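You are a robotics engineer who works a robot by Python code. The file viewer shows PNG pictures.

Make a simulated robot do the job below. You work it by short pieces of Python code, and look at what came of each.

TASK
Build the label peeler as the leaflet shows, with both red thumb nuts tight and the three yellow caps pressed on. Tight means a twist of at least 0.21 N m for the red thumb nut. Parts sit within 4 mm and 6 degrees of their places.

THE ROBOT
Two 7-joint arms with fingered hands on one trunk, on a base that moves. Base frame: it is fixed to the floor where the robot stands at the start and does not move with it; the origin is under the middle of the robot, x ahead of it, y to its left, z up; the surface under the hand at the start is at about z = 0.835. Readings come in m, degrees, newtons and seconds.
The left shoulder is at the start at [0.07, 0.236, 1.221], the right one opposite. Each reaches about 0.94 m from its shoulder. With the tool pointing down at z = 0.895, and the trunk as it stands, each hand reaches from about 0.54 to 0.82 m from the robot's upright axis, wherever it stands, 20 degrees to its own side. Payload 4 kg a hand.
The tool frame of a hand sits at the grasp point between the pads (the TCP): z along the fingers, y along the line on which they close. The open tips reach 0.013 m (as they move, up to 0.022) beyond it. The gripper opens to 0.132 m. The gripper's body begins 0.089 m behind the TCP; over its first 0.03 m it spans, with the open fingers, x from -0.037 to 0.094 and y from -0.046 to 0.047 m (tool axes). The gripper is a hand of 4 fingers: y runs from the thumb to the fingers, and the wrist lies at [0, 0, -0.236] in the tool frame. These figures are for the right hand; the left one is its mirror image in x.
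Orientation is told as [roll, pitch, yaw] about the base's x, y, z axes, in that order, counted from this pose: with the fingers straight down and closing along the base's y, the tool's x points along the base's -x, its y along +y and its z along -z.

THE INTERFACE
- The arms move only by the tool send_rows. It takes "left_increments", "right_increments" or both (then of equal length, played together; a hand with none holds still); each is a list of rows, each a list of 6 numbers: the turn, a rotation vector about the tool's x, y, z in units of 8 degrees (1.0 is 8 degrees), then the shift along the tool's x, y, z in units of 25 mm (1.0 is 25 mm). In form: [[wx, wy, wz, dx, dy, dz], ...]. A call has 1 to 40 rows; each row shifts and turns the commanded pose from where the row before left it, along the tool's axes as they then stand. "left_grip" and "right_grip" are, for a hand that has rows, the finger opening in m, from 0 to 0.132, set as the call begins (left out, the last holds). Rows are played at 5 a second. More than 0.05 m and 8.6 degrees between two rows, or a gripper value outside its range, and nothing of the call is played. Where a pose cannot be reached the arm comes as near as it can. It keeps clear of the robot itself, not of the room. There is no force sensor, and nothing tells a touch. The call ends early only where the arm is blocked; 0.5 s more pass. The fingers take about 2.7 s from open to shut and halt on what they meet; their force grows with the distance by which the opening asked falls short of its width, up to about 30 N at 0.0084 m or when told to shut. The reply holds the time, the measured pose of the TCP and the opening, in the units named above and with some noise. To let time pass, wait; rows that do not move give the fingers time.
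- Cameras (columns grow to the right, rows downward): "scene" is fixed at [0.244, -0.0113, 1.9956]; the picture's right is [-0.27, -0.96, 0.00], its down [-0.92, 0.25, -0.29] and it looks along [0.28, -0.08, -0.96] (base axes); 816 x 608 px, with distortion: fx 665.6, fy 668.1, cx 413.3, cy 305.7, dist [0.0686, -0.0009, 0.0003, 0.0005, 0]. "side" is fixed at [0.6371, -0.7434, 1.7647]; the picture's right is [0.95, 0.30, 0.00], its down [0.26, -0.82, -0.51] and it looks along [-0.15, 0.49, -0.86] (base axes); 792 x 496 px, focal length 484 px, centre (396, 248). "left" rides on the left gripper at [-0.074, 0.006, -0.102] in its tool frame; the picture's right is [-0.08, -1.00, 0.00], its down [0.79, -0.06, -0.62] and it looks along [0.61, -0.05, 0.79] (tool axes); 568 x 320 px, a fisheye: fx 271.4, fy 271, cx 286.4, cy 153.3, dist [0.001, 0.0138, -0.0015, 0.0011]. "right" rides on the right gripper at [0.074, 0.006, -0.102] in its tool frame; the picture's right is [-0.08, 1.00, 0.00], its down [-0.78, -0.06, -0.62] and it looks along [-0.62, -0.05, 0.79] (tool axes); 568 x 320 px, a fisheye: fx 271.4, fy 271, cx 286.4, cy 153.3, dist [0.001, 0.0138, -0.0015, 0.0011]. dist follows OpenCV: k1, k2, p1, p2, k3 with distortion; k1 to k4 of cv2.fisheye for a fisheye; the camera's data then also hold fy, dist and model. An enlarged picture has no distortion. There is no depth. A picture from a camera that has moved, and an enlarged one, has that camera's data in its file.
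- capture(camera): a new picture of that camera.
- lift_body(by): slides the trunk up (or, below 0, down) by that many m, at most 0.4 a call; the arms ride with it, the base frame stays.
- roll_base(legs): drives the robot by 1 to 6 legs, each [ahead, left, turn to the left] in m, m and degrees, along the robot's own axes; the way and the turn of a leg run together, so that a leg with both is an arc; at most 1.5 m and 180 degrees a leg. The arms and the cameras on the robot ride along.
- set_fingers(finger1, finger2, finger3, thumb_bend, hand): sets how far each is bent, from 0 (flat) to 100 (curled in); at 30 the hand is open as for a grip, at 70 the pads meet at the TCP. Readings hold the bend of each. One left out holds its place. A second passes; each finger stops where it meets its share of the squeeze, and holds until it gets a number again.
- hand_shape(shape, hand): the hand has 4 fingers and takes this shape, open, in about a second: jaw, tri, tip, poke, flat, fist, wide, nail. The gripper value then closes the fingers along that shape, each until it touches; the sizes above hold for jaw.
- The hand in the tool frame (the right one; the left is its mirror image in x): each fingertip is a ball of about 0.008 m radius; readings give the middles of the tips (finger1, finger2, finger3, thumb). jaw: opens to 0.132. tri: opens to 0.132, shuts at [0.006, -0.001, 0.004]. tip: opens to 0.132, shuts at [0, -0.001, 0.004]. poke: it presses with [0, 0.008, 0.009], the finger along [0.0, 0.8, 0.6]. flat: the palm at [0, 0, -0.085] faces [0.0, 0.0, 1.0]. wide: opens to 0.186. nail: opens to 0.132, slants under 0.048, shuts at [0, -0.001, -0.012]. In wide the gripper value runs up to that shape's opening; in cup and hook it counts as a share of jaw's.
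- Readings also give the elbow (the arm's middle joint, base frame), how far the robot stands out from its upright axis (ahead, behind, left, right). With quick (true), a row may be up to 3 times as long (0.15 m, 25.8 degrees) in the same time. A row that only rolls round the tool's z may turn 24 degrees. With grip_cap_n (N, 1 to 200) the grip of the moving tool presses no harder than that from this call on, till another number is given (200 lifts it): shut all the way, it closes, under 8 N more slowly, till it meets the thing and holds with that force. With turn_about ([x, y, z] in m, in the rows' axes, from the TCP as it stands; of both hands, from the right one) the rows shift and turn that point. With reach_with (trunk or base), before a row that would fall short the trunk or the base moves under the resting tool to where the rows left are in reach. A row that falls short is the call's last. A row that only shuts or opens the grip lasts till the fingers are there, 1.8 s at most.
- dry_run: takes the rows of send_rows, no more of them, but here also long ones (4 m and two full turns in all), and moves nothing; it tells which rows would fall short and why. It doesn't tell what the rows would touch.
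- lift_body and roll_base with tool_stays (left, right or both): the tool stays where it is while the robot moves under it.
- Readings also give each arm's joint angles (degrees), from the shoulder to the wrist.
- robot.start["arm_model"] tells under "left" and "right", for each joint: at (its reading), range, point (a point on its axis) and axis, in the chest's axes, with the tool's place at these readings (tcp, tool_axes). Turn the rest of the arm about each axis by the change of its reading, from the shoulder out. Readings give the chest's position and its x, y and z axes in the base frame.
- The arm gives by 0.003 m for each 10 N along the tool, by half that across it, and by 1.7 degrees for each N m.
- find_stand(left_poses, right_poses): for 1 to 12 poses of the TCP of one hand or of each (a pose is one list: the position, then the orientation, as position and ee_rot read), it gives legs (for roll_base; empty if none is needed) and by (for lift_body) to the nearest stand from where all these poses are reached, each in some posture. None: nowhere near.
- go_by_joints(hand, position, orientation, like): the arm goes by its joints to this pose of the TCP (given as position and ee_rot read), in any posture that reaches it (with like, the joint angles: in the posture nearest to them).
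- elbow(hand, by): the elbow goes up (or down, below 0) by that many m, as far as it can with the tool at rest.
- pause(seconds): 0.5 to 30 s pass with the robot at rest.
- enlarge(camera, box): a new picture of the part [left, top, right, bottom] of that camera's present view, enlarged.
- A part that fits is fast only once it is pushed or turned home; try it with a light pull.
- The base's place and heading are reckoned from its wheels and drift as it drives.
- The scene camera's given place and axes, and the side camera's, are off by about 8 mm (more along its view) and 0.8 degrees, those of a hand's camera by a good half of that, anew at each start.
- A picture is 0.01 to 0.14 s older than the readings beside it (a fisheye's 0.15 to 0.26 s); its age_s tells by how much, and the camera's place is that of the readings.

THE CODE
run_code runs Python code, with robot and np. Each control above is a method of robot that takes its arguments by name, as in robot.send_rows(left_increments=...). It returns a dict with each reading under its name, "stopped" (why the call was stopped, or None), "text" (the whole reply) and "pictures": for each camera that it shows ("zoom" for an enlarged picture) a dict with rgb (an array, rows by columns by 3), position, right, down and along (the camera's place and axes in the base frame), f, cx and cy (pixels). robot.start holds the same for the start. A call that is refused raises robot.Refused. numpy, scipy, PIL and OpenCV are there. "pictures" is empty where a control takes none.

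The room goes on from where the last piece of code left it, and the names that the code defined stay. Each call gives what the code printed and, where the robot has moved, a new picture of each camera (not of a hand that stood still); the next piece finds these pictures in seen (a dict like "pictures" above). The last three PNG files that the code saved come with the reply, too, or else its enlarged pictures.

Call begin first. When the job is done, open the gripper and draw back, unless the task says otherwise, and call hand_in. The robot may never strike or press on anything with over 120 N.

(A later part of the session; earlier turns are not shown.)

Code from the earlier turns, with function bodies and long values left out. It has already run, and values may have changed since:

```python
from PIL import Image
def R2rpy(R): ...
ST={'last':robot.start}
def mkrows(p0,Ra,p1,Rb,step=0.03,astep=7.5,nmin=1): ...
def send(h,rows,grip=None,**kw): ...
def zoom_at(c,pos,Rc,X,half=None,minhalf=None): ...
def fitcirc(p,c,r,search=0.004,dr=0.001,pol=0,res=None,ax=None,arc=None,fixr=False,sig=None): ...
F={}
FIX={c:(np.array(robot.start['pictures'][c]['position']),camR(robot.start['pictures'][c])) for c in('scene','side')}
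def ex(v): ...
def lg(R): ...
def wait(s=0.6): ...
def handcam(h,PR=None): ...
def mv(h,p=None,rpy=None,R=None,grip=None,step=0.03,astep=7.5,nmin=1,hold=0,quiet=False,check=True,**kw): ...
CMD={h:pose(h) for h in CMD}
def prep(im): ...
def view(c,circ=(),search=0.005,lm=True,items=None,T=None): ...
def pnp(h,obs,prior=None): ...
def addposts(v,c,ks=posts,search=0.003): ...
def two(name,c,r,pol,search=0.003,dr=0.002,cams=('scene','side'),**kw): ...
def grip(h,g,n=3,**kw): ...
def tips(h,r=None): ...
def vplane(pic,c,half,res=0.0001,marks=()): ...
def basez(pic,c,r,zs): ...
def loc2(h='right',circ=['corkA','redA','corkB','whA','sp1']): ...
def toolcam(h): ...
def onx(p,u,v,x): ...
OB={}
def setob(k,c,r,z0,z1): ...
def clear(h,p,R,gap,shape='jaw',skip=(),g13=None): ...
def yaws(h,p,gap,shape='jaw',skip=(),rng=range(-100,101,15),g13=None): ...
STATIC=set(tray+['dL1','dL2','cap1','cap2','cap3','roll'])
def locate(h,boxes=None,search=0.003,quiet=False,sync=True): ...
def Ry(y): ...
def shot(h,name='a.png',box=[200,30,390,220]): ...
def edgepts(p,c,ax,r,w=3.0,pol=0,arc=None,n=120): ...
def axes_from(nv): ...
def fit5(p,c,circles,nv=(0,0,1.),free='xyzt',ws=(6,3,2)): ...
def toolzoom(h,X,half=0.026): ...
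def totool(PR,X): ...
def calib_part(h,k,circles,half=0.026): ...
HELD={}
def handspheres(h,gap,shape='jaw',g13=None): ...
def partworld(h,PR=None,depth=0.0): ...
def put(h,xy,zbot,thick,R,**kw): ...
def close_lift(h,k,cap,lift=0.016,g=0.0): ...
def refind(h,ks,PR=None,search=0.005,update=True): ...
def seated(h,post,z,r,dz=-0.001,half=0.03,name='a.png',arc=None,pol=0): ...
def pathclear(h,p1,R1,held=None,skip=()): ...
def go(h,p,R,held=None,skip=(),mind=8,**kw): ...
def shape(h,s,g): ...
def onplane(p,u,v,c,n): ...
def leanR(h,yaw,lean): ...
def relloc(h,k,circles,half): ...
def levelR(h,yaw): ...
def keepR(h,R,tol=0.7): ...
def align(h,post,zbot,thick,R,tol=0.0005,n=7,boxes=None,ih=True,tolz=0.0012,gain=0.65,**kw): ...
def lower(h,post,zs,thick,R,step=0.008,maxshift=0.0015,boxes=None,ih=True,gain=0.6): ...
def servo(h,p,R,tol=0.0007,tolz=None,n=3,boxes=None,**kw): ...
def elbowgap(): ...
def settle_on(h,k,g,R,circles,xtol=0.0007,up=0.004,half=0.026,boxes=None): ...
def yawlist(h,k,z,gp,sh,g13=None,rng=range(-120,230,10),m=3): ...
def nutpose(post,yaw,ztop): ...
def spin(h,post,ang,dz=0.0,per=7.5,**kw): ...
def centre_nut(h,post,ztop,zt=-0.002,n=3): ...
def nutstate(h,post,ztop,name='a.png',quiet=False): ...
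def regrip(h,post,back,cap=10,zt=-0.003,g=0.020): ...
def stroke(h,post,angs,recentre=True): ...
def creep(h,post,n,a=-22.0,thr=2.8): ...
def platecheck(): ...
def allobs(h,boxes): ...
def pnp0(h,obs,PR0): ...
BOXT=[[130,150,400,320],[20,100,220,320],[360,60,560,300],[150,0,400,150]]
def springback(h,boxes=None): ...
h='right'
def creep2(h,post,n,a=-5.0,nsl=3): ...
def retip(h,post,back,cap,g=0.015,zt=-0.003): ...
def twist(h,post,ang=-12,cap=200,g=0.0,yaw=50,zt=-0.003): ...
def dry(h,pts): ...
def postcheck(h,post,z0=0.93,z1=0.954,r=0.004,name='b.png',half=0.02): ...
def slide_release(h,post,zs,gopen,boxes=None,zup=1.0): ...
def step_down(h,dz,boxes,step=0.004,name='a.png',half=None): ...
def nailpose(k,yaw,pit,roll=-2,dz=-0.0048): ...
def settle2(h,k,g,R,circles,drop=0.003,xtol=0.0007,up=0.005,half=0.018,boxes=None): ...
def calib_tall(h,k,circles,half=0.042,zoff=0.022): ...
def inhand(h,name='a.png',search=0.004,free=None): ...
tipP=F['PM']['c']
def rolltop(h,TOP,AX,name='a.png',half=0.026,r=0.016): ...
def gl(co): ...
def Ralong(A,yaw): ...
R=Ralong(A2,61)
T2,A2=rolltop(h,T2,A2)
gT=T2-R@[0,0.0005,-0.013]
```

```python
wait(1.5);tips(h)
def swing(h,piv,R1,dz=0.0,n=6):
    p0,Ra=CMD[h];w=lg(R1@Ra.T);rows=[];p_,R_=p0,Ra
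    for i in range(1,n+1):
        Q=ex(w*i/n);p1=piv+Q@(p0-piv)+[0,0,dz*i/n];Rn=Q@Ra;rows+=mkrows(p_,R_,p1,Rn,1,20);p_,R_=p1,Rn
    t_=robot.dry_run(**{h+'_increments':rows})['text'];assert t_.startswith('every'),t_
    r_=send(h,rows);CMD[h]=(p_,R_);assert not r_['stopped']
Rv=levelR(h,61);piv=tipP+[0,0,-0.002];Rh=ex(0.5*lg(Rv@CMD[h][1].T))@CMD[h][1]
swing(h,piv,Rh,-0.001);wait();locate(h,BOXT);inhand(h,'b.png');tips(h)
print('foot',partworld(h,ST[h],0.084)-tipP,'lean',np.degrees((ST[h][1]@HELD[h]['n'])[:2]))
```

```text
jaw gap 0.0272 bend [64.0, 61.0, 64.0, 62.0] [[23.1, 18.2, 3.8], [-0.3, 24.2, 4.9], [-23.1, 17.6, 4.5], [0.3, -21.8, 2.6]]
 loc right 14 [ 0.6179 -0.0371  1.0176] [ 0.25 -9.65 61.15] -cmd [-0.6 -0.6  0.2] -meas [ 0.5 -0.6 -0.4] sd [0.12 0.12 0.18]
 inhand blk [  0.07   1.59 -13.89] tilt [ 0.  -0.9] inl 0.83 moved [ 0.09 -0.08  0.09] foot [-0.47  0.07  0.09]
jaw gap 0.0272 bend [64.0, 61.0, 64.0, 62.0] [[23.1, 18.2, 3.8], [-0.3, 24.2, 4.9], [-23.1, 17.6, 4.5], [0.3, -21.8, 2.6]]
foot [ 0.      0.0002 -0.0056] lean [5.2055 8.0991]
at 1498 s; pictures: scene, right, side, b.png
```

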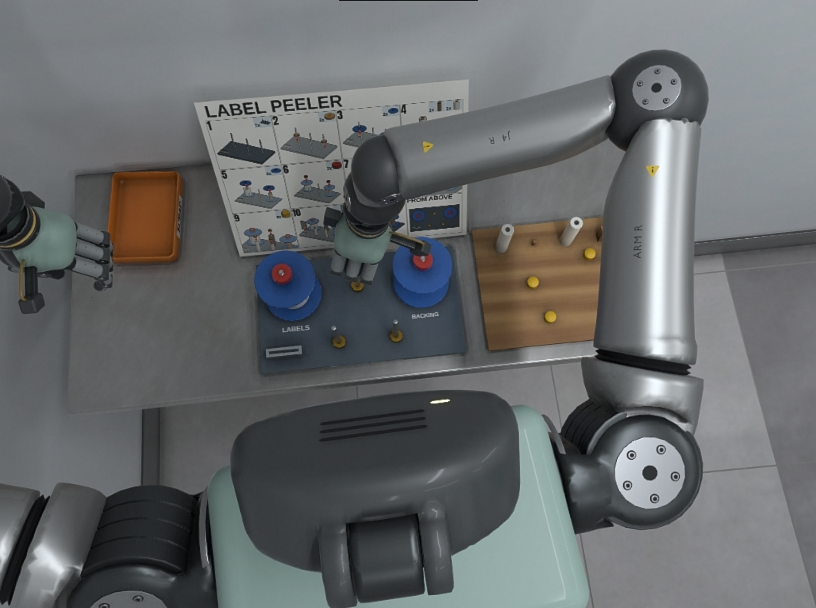

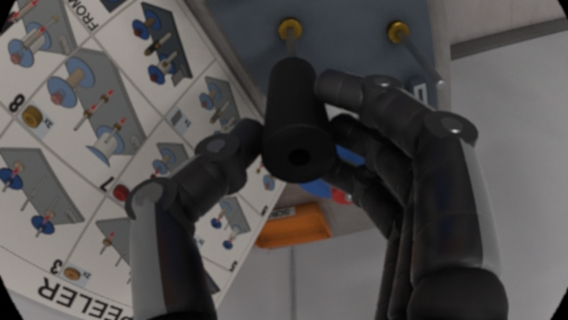

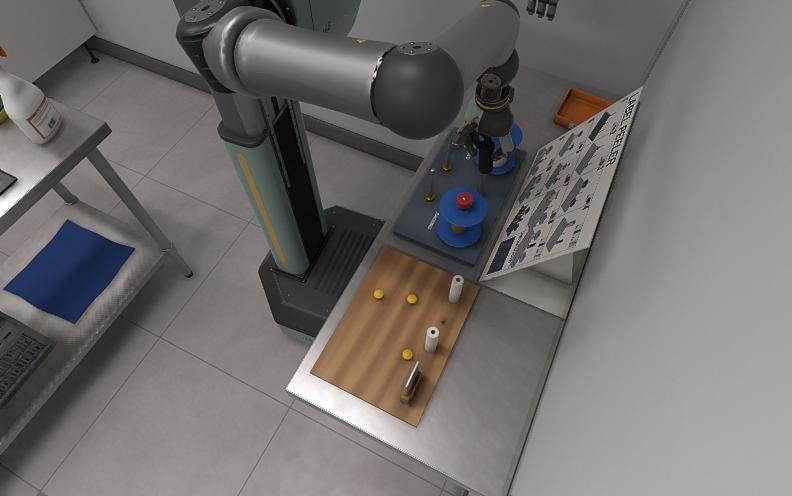

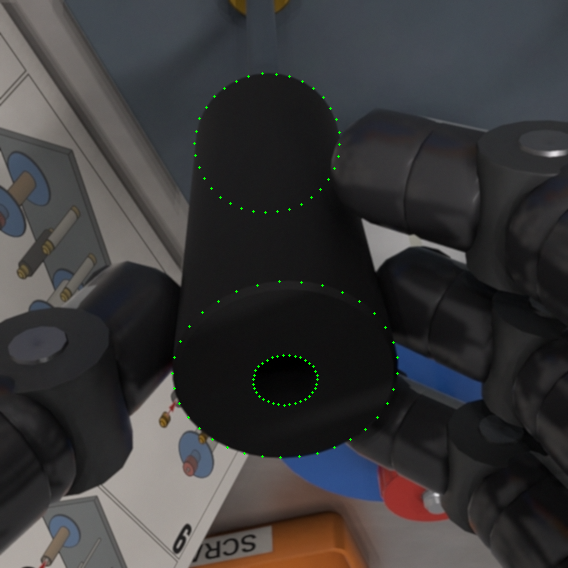

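```python
R=levelR(h,61)
swing(h,piv,R,-0.002);wait();locate(h,BOXT);inhand(h,'b.png');tips(h)
print('foot',partworld(h,ST[h],0.084)-tipP,'lean',np.degrees((ST[h][1]@HELD[h]['n'])[:2]))
R=levelR(h,61)
print(lower(h,'PM',[0.938,0.922],0.084,R,step=0.005,boxes=BOXT,maxshift=0.002))
```

```text
loc right 16 [ 0.6227 -0.0283  1.0178] [ 1.34 -0.03 60.81] -cmd [-1.2 -0.6  1.2] -meas [-0.1 -0.9  0.8] sd [0.11 0.11 0.15]
 inhand blk [  1.22   1.56 -13.02] tilt [-1.66 -1.46] inl 0.41 moved [ 1.15 -0.03  0.86] foot [-1.26 -0.85  0.81]
jaw gap 0.0198 bend [65.0, 64.0, 65.0, 64.0] [[22.9, 17.3, 5.2], [-0.2, 18.1, 4.8], [-22.4, 16.9, 4.8], [0.2, -18.3, 3.4]]
foot [-0.0006  0.0001 -0.0072] lean [0.9313 1.4158]
 loc right 17 [ 0.6251 -0.0275  1.0091] [ 1.09  1.84 60.88] -cmd [ 1.3 -0.2  0.2] -meas [-0.1 -0.1 -0.3] sd [0.1  0.1  0.14]
 inhand blk [ -1.94   3.33 -13.25] tilt [-1.44 -1.34] inl 0.38 moved [-3.16  1.77 -0.23] foot [-2.84  1.95 -0.22]
  at 0.938 err [0.6  2.15 0.37] gap 0.0197
  HALT
False
at 1502 s; pictures: scene, right, side, b.png, a.png
```

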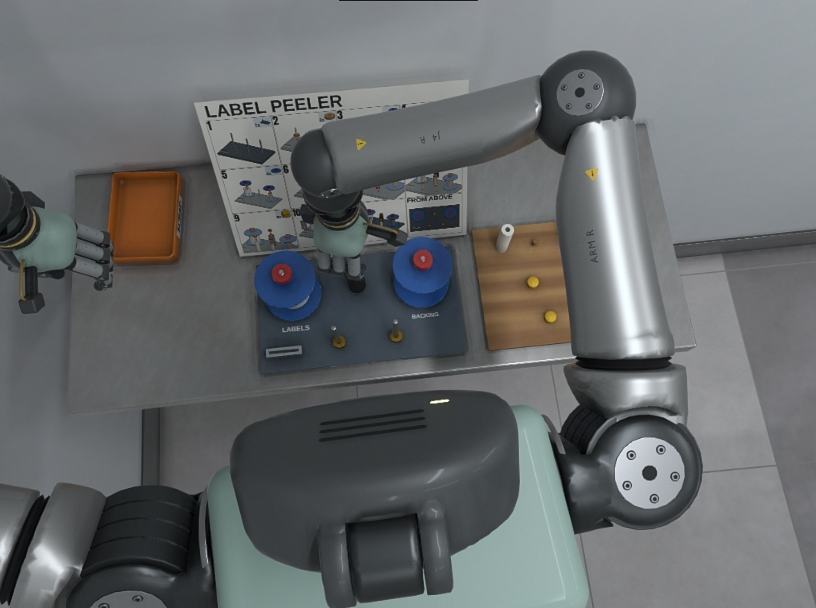

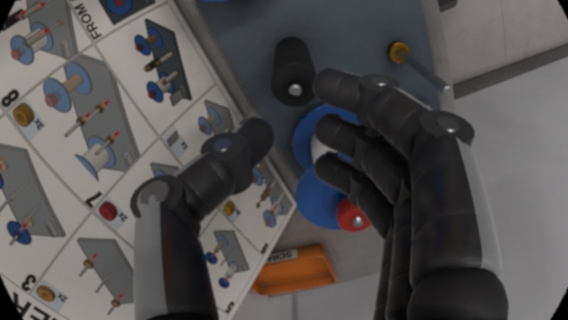

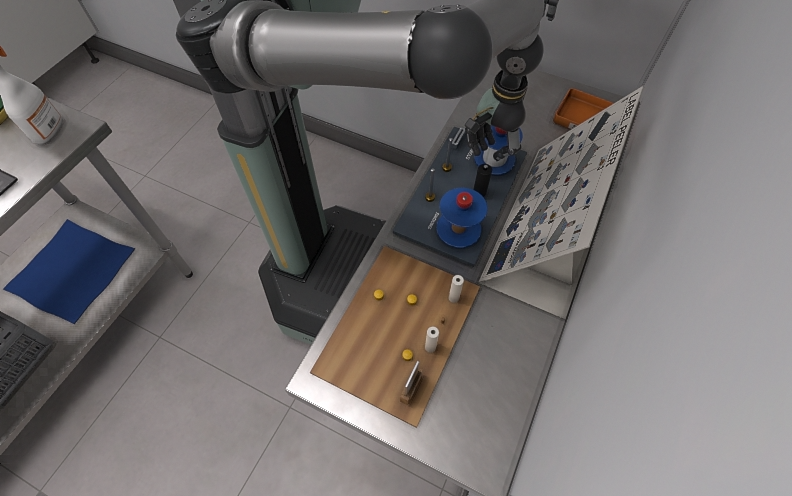

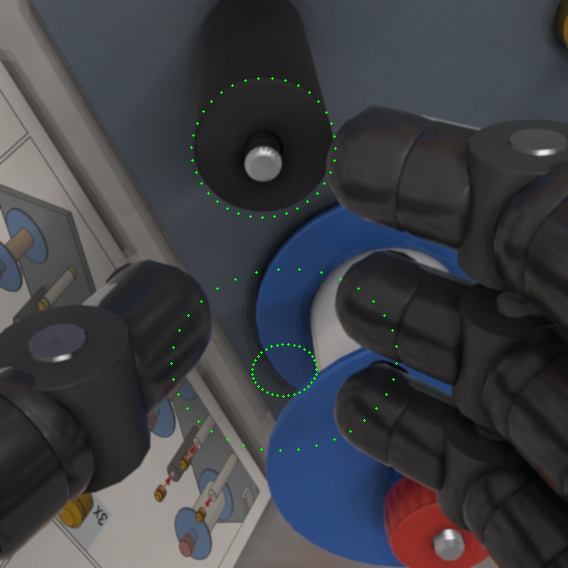

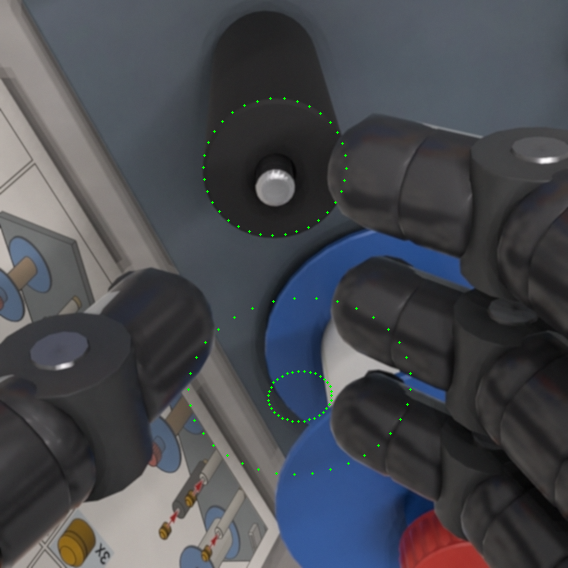

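```python
mv(h,CMD[h][0]+[0,0,0.005],R=Ry(61),quiet=True);grip(h,0.036,1);wait();locate(h,BOXT)
def rollseat(h,post,r,name='a.png'):
    pr=handcam(h,ST[h]);c0=np.array([*F[post]['c'][:2],0.9457]);z_=zoom_at(h,*pr,c0,half=0.025)
    f0=fitcirc(z_,c0-[0,0,0.0008],r,0.004,0.0004,0);f_=fit5(z_,f0['c'],[(r,0,0)],(0,0,1.),free='x');Image.fromarray(f_['vis']).save(name)
    o=pr[0];dd=f_['c']-o;t_=((c0-o)[:2]@dd[:2])/(dd[:2]@dd[:2]);X=o+t_*dd
    print(post,'roller top z on the axis %.4f'%(X[2]+0.0008),'side',((X-c0)[:2]*1000).round(2),'inl %.2f'%f_['inl'])
rollseat(h,'PM',0.0159)
setob('blk',F['PM']['c'],0.016,0.85,0.946)
Image.fromarray(zoom_at('side',*FIX['side'],tipP+[0,0,-0.04],half=0.07)['rgb']).save('b.png')
for k in('whA','whB'): yawlist(h,k,0.905,0.036,'jaw',g13=0.008)
for post in('P1','P2'):
    print(post,[(y,float(a),b) for y,(a,b) in [(y,clear(h,np.array([*F[post]['c'][:2],0.922]),Ry(y),0.036,'jaw',[post,'sp'+post])) for y in range(-60,130,15)]])
```

```text
loc right 16 [ 0.6254 -0.027   1.0131] [ 0.21  0.05 60.91] -cmd [ 0.3  0.6 -1. ] -meas [-0.8  0.9  0.8] sd [0.1  0.1  0.15]
PM roller top z on the axis 0.9466 side [-0.53  0.29] inl 0.85
whA [(-120, 47.0, 'leaflet'), (-110, 42.1, 'leaflet'), (-100, 38.7, 'leaflet'), (-90, 37.4, 'leaflet'), (-80, 38.5, 'leaflet'), (-70, 41.6, 'leaflet'), (-60, 43.4, 'leaflet'), (-50, 43.2, 'leaflet'), (-40, 39.3, 'leaflet'), (-30, 37.5, 'leaflet'), (-20, 38.0, 'leaflet'), (-10, 40.6, 'leaflet'), (0, 42.9, 'leaflet'), (10, 45.4, 'leaflet'), (20, 49.0, 'leaflet'), (30, 51.2, 'dR2'), (40, 50.8, 'dR2'), (50, 52.5, 'dR2'), (60, 53.6, 'cap2'), (70, 53.0, 'cap2'), (80, 53.6, 'cap2'), (90, 51.0, 'leaflet'), (100, 46.6, 'leaflet'), (110, 43.5, 'leaflet'), (120, 42.2, 'leaflet'), (130, 42.8, 'leaflet'), (140, 45.0, 'leaflet'), (150, 48.8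, 'leaflet'), (160, 52.5, 'leaflet'), (170, 54.6, 'leaflet'), (180, 44.0, 'leaflet'), (190, 36.6, 'leaflet'), (200, 33.9, 'leaflet'), (210, 36.5, 'leaflet'), (220, 43.4, 'leaflet')]
whB [(-120, 23.9, 'peel0'), (-110, 29.4, 'peel0'), (-100, 33.1, 'peel0'), (-90, 36.3, 'hold0'), (-80, 37.3, 'cap3'), (-70, 36.0, 'cap3'), (-60, 35.3, 'cap3'), (-50, 28.1, 'peel0'), (-40, 20.9, 'peel0'), (-30, 14.3, 'peel0'), (-20, 9.3, 'peel0'), (-10, 7.2, 'peel0'), (0, 8.7, 'peel0'), (10, 13.3, 'peel0'), (20, 19.7, 'peel0'), (30, 26.8, 'peel0'), (40, 34.2, 'peel0'), (50, 36.9, 'cap3'), (60, 36.3, 'cap3'), (70, 35.1, 'cap3'), (80, 33.7, 'peel0'), (90, 30.1, 'peel0'), (100, 24.8, 'peel0'), (110, 19.1, 'peel0'), (120, 12.5, 'peel0'), (130, 6.0, 'peel0'), (150, 3.8, 'peel0'), (160, 9.0, 'peel0'), (170, 7.7, 'peel0'), (180, 9.2, 'peel0'), (190, 4.5, 'peel0'), (210, 5.1, 'peel0'), (220, 11.2, 'peel0')]
P1 [(-60, 17.8, 'dL2'), (-45, 14.0, 'dL2'), (-30, 12.2, 'dL2'), (-15, 15.4, 'dL2'), (0, 22.6, 'dL2'), (15, 32.6, 'dL2'), (30, 43.8, 'dL2'), (45, 39.1, 'blk'), (60, 37.0, 'blk'), (75, 33.3, 'dL2'), (90, 24.6, 'dL2'), (105, 18.8, 'dL2'), (120, 17.0, 'dL2')]
P2 [(-60, 17.5, 'dR2'), (-45, 28.4, 'dR2'), (-30, 34.2, 'P1'), (-15, 37.8, 'dR2'), (0, 27.3, 'dR2'), (15, 17.8, 'dR2'), (30, 10.5, 'dR2'), (45, 6.8, 'dR2'), (60, 7.4, 'dR2'), (75, 12.0, 'dR2'), (90, 20.0, 'dR2'), (105, 29.9, 'dR2'), (120, 40.5, 'dR2')]
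at 1504 s; pictures: scene, right, side, a.png, b.png
```

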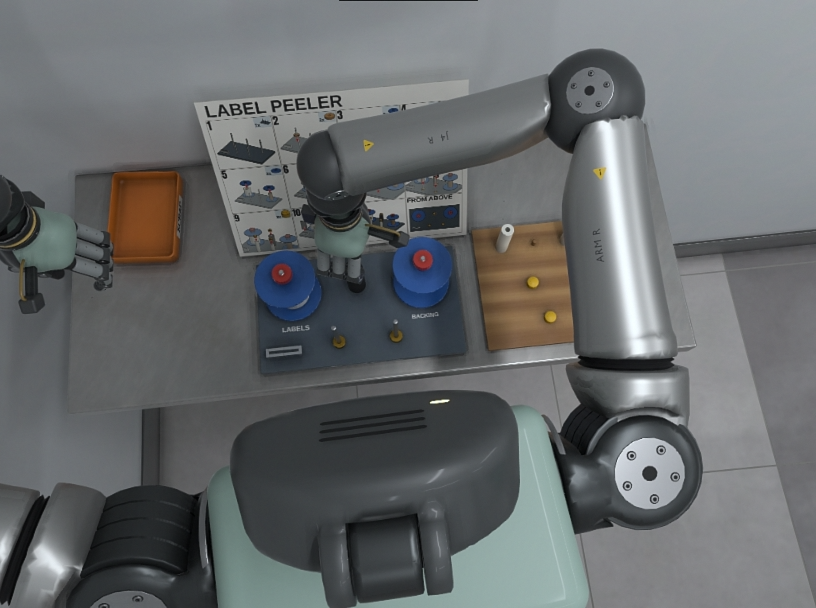

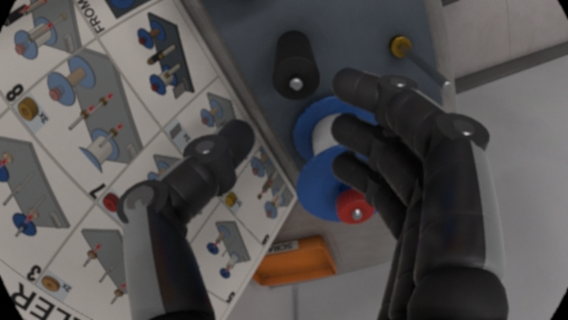

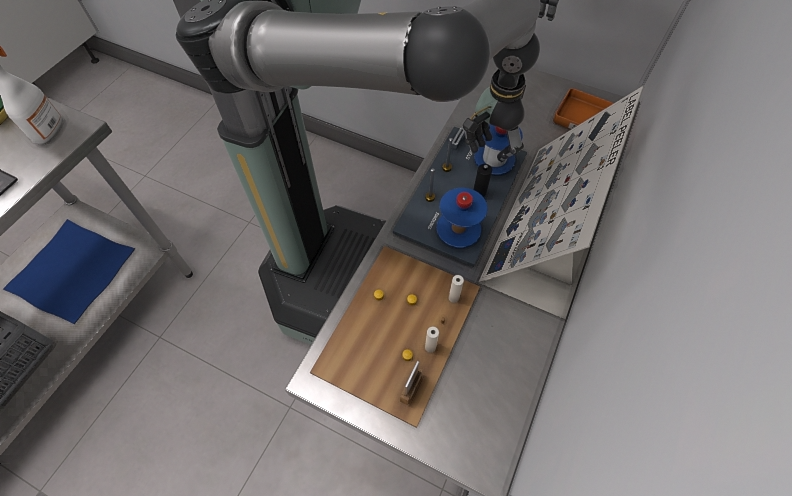

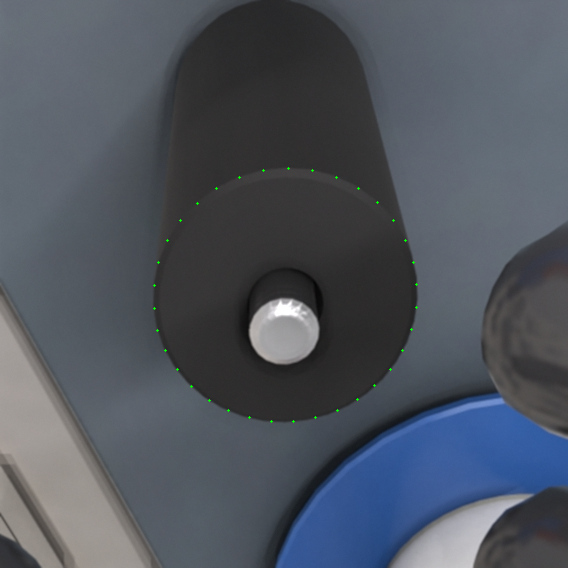

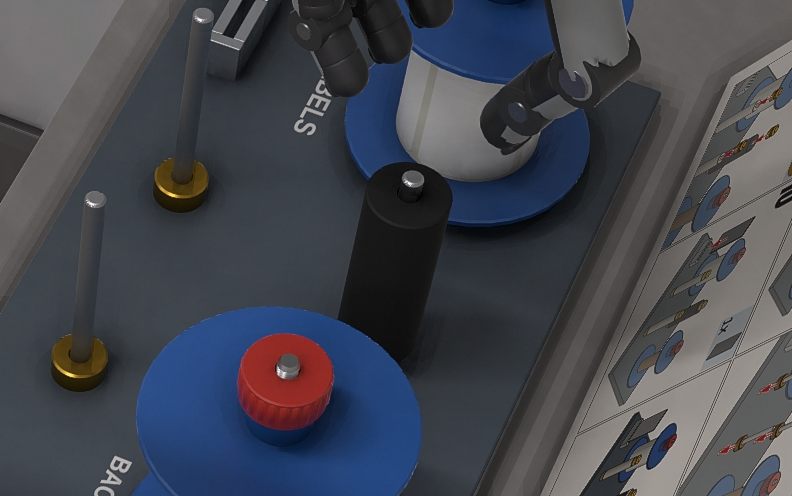

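```python
k='whA';R=Ry(45);g=np.array([*F[k]['c'][:2],0.909])+R@[0,-0.0003,0]
go(h,np.array([0.61,-0.05,1.03]),R)
go(h,np.array([0.61,-0.27,1.03]),R)
go(h,g+[0,0,0.07],R);locate(h)
servo(h,g+[0,0,0.036],R,step=0.012,n=2,tol=0.001,tolz=0.002)
servo(h,g+[0,0,0.008],R,step=0.008,n=2,tol=0.0008,tolz=0.002)
servo(h,g,R,step=0.008,n=6,tol=0.0005,tolz=0.0015)
WHT=[(0.0045,0,1),(0.0108,0.0008,0,(120,240)),(0.011,0.083,0,(-70,70))]
calib_tall(h,k,WHT,half=0.04);HELD[h]['tall']=True
```

```text
go right [0.6094, -0.05, 1.0291] [0.2, 0.2, 45.3] gap 0.0372 q [110, 15, -108, 111, -71, 13, 46] elb [0.542, -0.3185, 1.4216] clear (np.float64(48.1), 'PM')
go right [0.6078, -0.2711, 1.0294] [-0.1, -0.1, 44.7] gap 0.0372 q [115, 48, -118, 120, -74, 10, 20] elb [0.4369, -0.4916, 1.4176] clear (np.float64(36.8), 'PR')
go right [0.629, -0.2999, 0.9799] [0.1, -0.1, 45.3] gap 0.0372 q [111, 49, -123, 113, -69, 6, 12] elb [0.4425, -0.4956, 1.3917] clear (np.float64(41.4), 'whA')
 loc right 4 [ 0.6296 -0.3005  0.9796] [ 0.09 -0.08 45.3 ] -cmd [ 0.6 -0.6 -0.3] -meas [ 0.6 -0.6 -0.3] sd [0.13 0.09 0.24]
 loc right 3 [ 0.63   -0.3029  0.944 ] [ 0.05 -0.12 45.3 ] -cmd [ 0.6 -1.3 -1. ] -meas [ 0.7 -0.3 -1.4] sd [0.14 0.11 0.27]
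 loc right 3 [ 0.6305 -0.3013  0.9447] [ 0.04 -0.12 45.29] -cmd [1.  0.7 0.1] -meas [ 1.2 -0.5 -0.1] sd [0.13 0.11 0.26]
 loc right 4 [ 0.6302 -0.3009  0.9172] [ 0.05 -0.13 45.31] -cmd [0.9 0.7 0.2] -meas [ 0.5 -0.4 -0.9] sd [0.12 0.12 0.21]
 loc right 4 [ 0.6294 -0.3006  0.9179] [ 0.04 -0.13 45.28] -cmd [-0.3  0.7  0.8] -meas [ 0.2 -0.5 -0.1] sd [0.12 0.11 0.2 ]
 loc right 4 [ 0.6291 -0.3023  0.9095] [ 0.05 -0.18 45.28] -cmd [-0.3 -0.7  0.5] -meas [ 0.6 -0.3 -0. ] sd [0.12 0.12 0.19]
 loc right 4 [ 0.6292 -0.3018  0.9088] [ 0.05 -0.11 45.29] -cmd [ 0.   0.  -0.4] -meas [-1.3 -0.   0.5] sd [0.12 0.12 0.19]
before [ -0.21   0.42 -18.07] [ 4.5508 10.9795 11.2821] 0.8416666666666667
at 1518 s; pictures: scene, right, side, c.png
```

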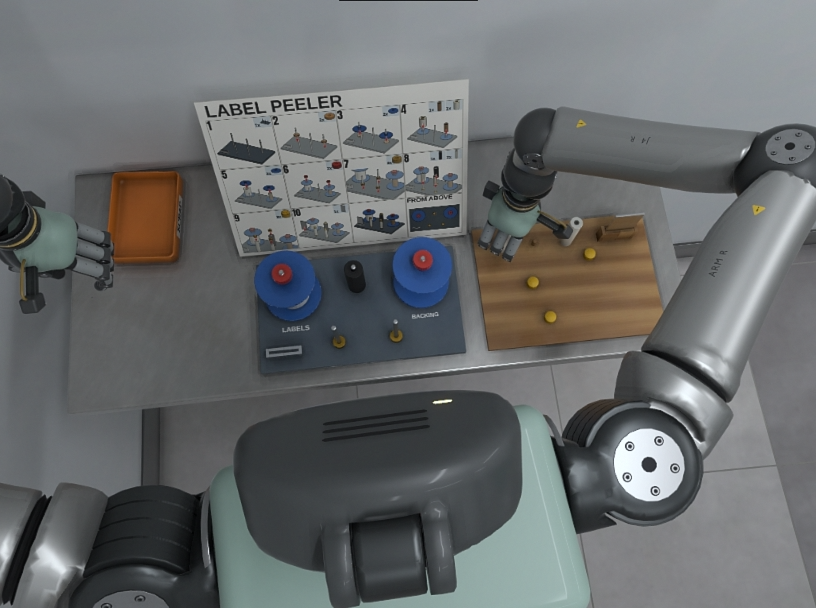

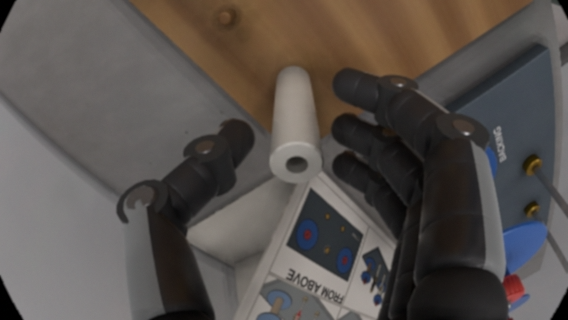

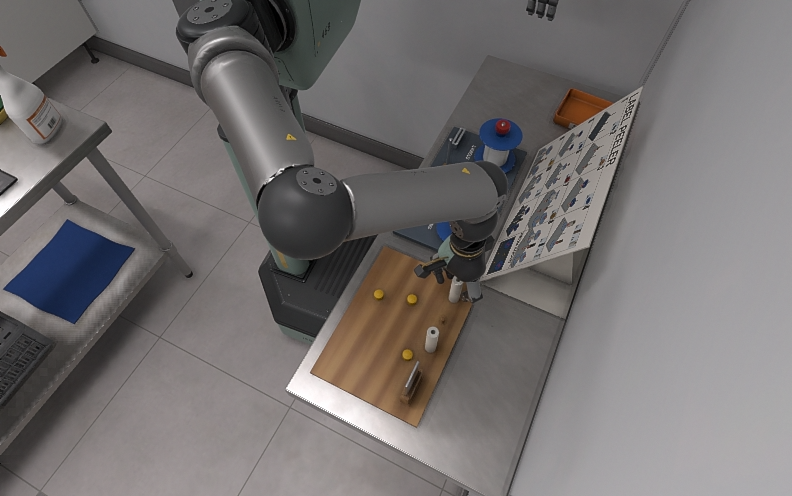

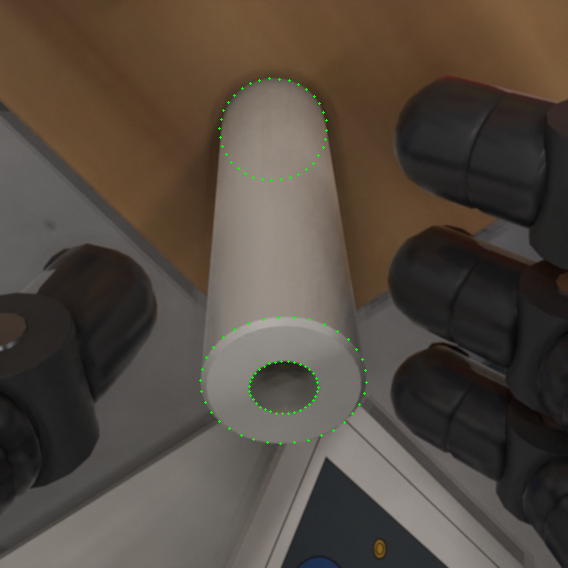

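```python
cc=HELD[h]['circles'];cc[2]=(0.01115,0.083,0,(-70,70))
STATIC.discard(k);grip(h,0.006,1,grip_cap_n=12);wait(1.5);tips(h);inhand(h)
```

```text
jaw gap 0.0117 bend [71.0, 63.0, 71.0, 66.0] [[23.3, 7.3, 3.5], [0.5, 19.3, 7.4], [-23.5, 8.4, 2.6], [0.3, -14.6, 2.7]]
 inhand whA [ -0.76   3.5  -18.52] tilt [ 0.75 -2.69] inl 0.81 moved [-0.55  3.08 -0.45] foot [ 0.39 -0.74 -0.55]
at 1521 s; pictures: scene, right, side, a.png
```

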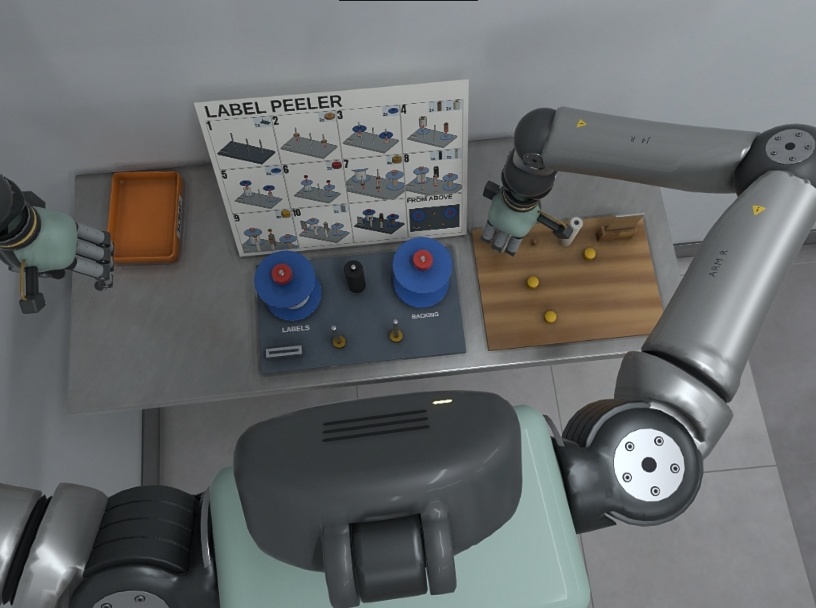

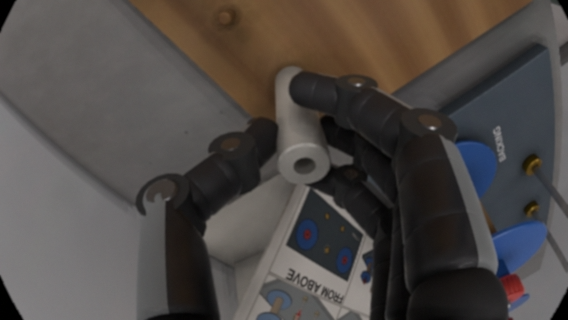

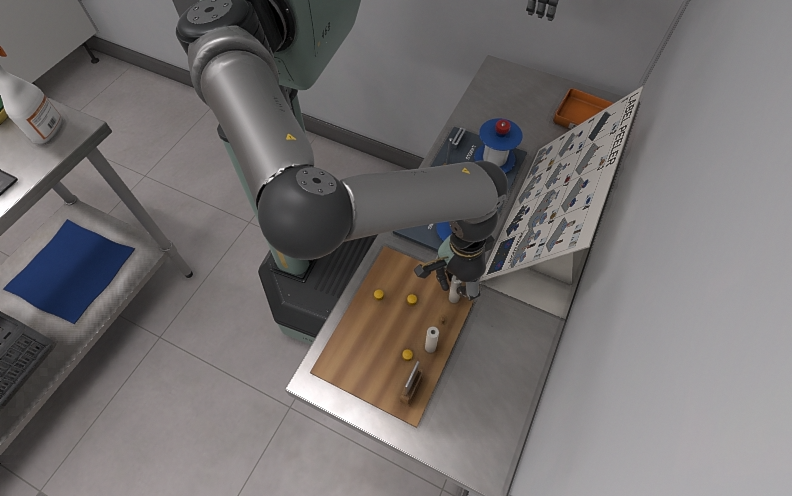

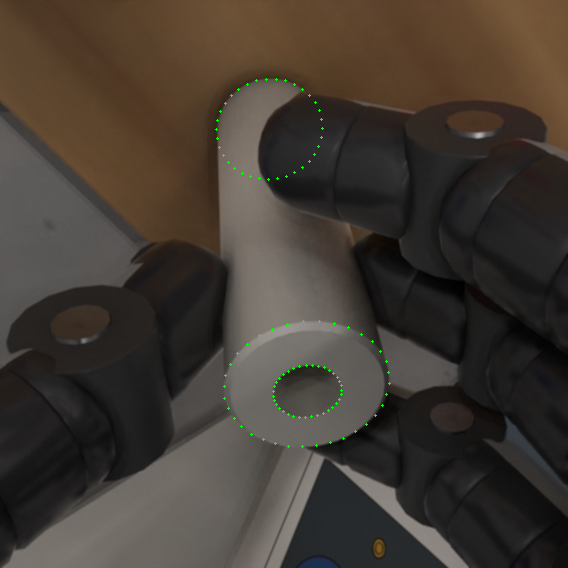

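```python
print(axes_from(HELD[h]['n']).round(2))
cc[2]=(0.01115,0.083,0,(-85,30))
mv(h,CMD[h][0]+[0,0,0.024],step=0.006,quiet=True);wait(1);tips(h);inhand(h,'b.png');wait(1.5);inhand(h);tips(h)
```

```text
[[ 1.    0.    0.01]
 [ 0.    1.   -0.05]
 [-0.01  0.05  1.  ]]
jaw gap 0.0112 bend [71.0, 63.0, 71.0, 66.0] [[22.6, 6.4, 2.4], [0.0, 18.2, 7.6], [-22.6, 7.2, 3.3], [0.3, -14.6, 2.7]]
 inhand whA [ -0.52   4.22 -18.23] tilt [ 0.27 -5.11] inl 0.84 moved [0.24 0.72 0.29] foot [-0.46 -2.78  0.06]
 inhand whA [ -0.53   4.16 -18.12] tilt [ 0.27 -5.1 ] inl 0.85 moved [-0.01 -0.06  0.11] foot [-0.02 -0.04  0.11]
jaw gap 0.0112 bend [71.0, 63.0, 71.0, 66.0] [[22.6, 6.4, 2.4], [0.0, 18.2, 7.6], [-22.6, 7.2, 3.3], [0.3, -14.6, 2.7]]
at 1524 s; pictures: scene, right, side, b.png, a.png
```

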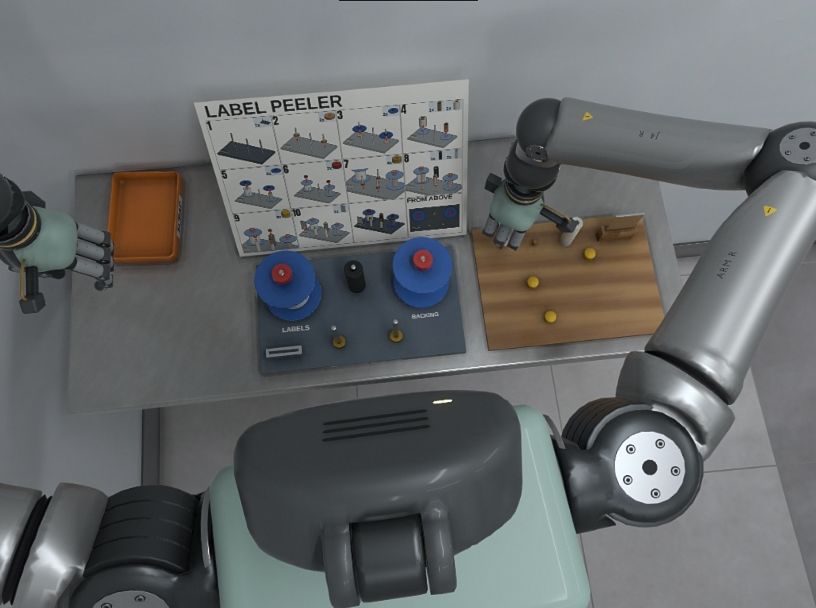

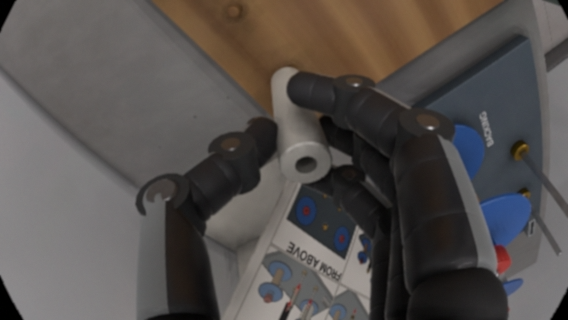

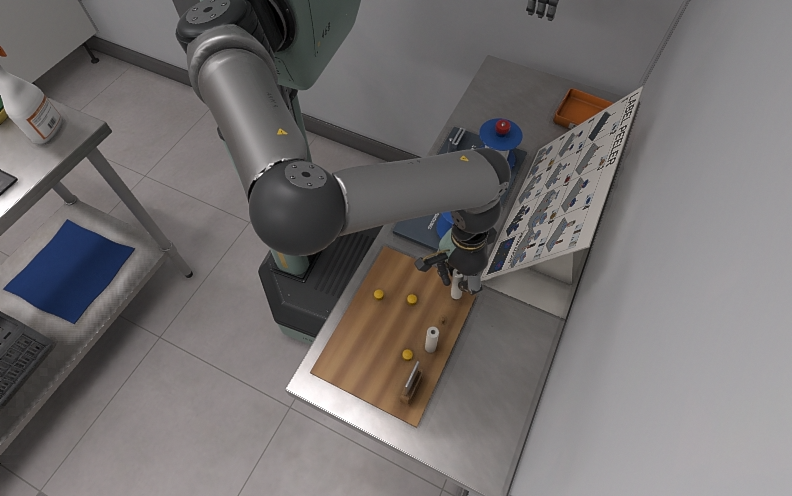

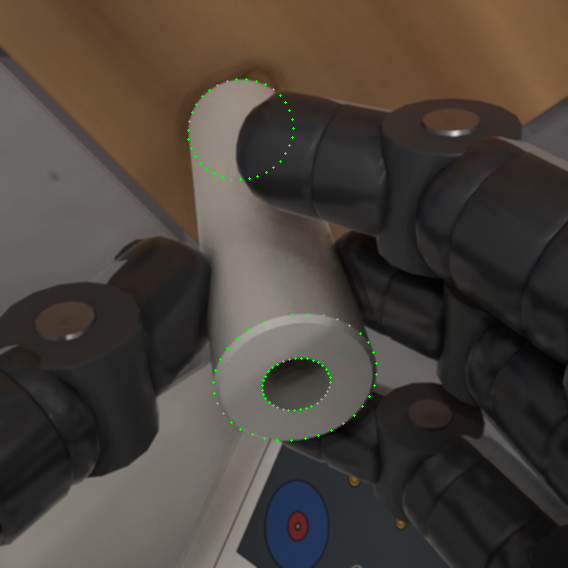

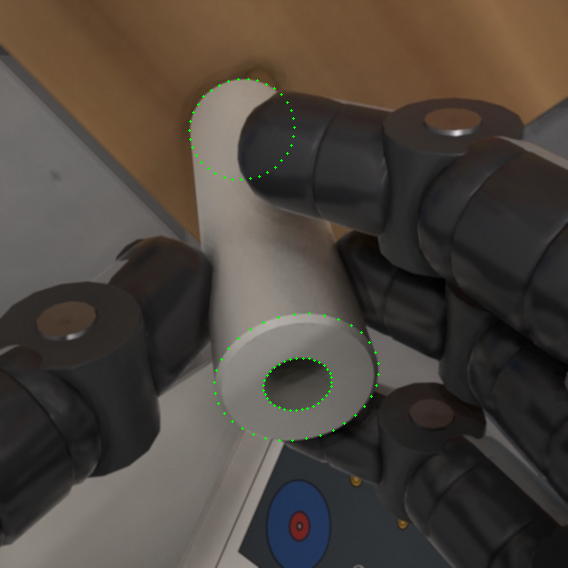

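```python
del OB[k];HW=(0.011,0.084,0);Rk=CMD[h][1]
go(h,CMD[h][0]+[0,0,0.05],Rk,held=HW,step=0.015)
post='P1';yw=30;R=levelR(h,yw)
go(h,np.array([0.60,-0.27,1.07]),Rk,held=HW,step=0.015)
go(h,put(h,F[post]['c'][:2],1.003,0.084,R),R,held=HW,step=0.02);inhand(h);R=levelR(h,yw)
go(h,put(h,F[post]['c'][:2],0.978,0.084,R),R,held=HW,step=0.012,skip=[post])
align(h,post,0.968,0.084,R,n=1,boxes=BOXT)
R=levelR(h,yw)
ok=align(h,post,0.9585,0.084,R,n=8,boxes=BOXT,tol=0.0004);print(ok);tips(h)
Image.fromarray(zoom_at('side',*FIX['side'],F[post]['c']+[0,0,0.01],half=0.04)['rgb']).save('b.png')
```

```text
go right [0.6276, -0.3006, 0.9846] [0.1, -0.1, 45.3] gap 0.0112 q [108, 50, -118, 113, -73, 5, 11] elb [0.435, -0.5004, 1.379] clear (np.float64(61.5), 'dR2')
go right [0.5992, -0.2714, 1.0698] [0.0, -0.1, 45.3] gap 0.0113 q [123, 49, -120, 123, -75, 15, 21] elb [0.4206, -0.4936, 1.4448] clear (np.float64(82.1), 'dR2')
go right [0.535, 0.0276, 1.0674] [5.3, -0.5, 29.9] gap 0.0112 q [113, 9, -102, 118, -66, 17, 77] elb [0.5414, -0.2812, 1.4529] clear (np.float64(27.8), 'held-PR')
 inhand whA [ -0.47   3.53 -18.36] tilt [ 0.03 -4.43] inl 0.95 moved [ 0.06 -0.63 -0.24] foot [-0.28  0.34 -0.16]
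go right [0.5315, 0.0243, 1.0431] [4.0, 0.3, 29.9] gap 0.0112 q [112, 7, -104, 118, -66, 15, 78] elb [0.5427, -0.2688, 1.4421] clear (np.float64(68.2), 'held-dL2')
 loc right 24 [0.5318 0.0275 1.0336] [ 3.96  0.28 29.87] -cmd [0.4 0.2 0.2] -meas [-0.6 -0.5  0.4] sd [0.15 0.22 0.31]
 inhand whA [ -0.5    3.49 -18.26] tilt [ 0.02 -4.44] inl 0.98 moved [-0.03 -0.04  0.1 ] foot [-0.04 -0.06  0.1 ]
  err [0.49 0.17 0.06] lean [-0.03 -0.56]
 loc right 23 [0.5311 0.0281 1.0228] [ 3.96  0.3  29.86] -cmd [-0.3  0.8 -1.3] -meas [-1.3 -0.8  0.3] sd [0.15 0.22 0.3 ]
 inhand whA [ -0.49   3.51 -18.32] tilt [ 0.02 -4.42] inl 0.98 moved [ 0.01  0.03 -0.06] foot [ 0.01  0.05 -0.06]
  err [-0.3   0.82 -1.19] lean [-0.05 -0.56]
  err [-0.35  0.14  0.31] lean [-0.06 -0.53]
True
jaw gap 0.0112 bend [71.0, 64.0, 71.0, 66.0] [[22.6, 6.4, 2.4], [0.0, 18.2, 7.6], [-22.6, 7.2, 3.3], [0.3, -14.6, 2.7]]
at 1539 s; pictures: scene, right, side, a.png, b.png
```

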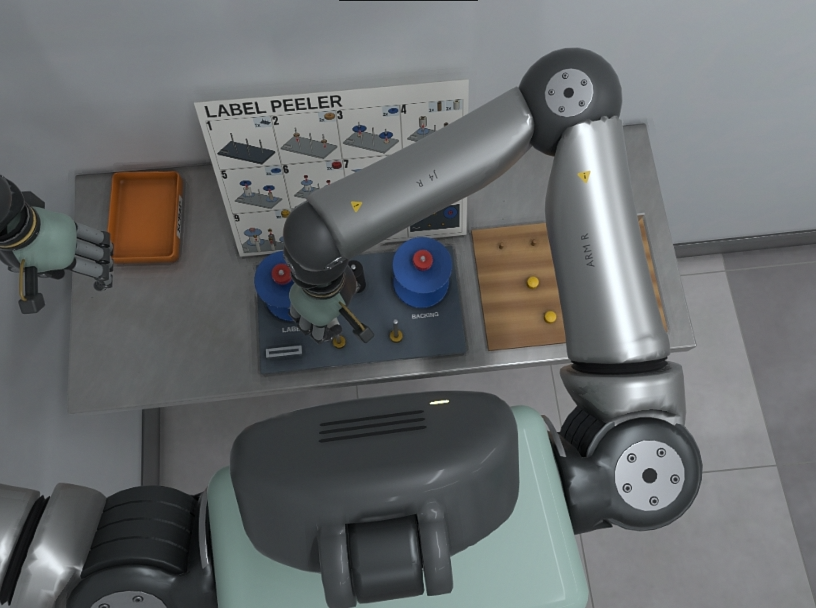

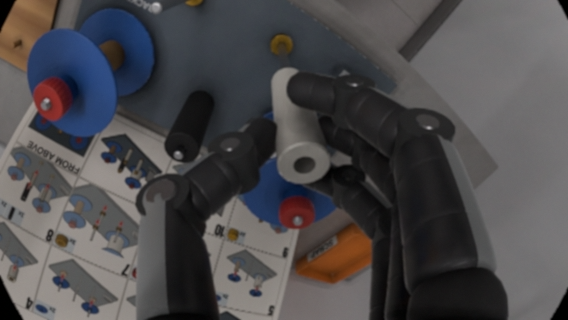

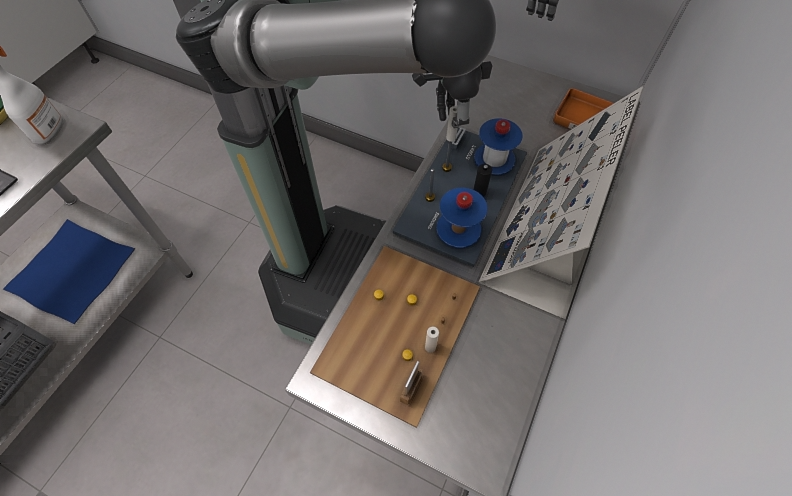

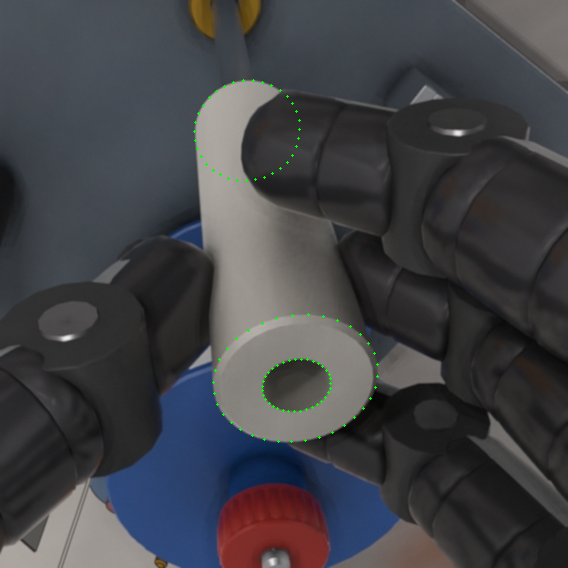

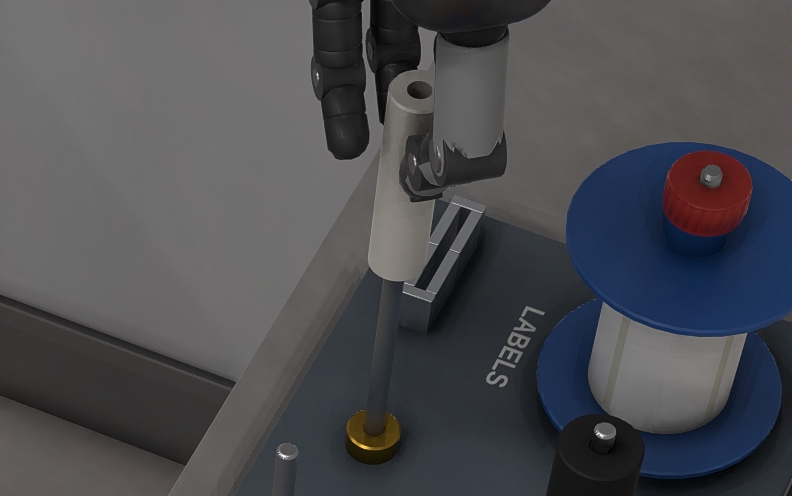

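```python
mv(h,CMD[h][0]+[0,0,-0.009],step=0.0045,quiet=True);wait();locate(h,BOXT);tips(h);inhand(h)
print('foot',partworld(h,ST[h],0.084)-F[post]['c'],'lean',np.degrees((ST[h][1]@HELD[h]['n'])[:2]))
Image.fromarray(zoom_at('side',*FIX['side'],F[post]['c']+[0,0,0.01],half=0.04)['rgb']).save('b.png')
```

```text
loc right 22 [0.53   0.0281 1.0153] [ 4.02  0.28 29.87] -cmd [-1.   0.7 -0. ] -meas [ 0.6 -0.6  0.7] sd [0.14 0.22 0.33]
jaw gap 0.0082 bend [72.0, 65.0, 71.0, 67.0] [[23.4, 5.2, 2.8], [-0.4, 16.3, 6.3], [-23.1, 6.0, 2.9], [-0.3, -10.4, 1.4]]
 inhand whA [ -0.4    5.35 -18.14] tilt [-0.21 -6.85] inl 0.96 moved [0.08 1.84 0.18] foot [-0.25 -1.67 -0.17]
foot [-0.0003 -0.0004 -0.0043] lean [ 1.3486 -2.4959]
at 1540 s; pictures: scene, right, side, a.png, b.png
```

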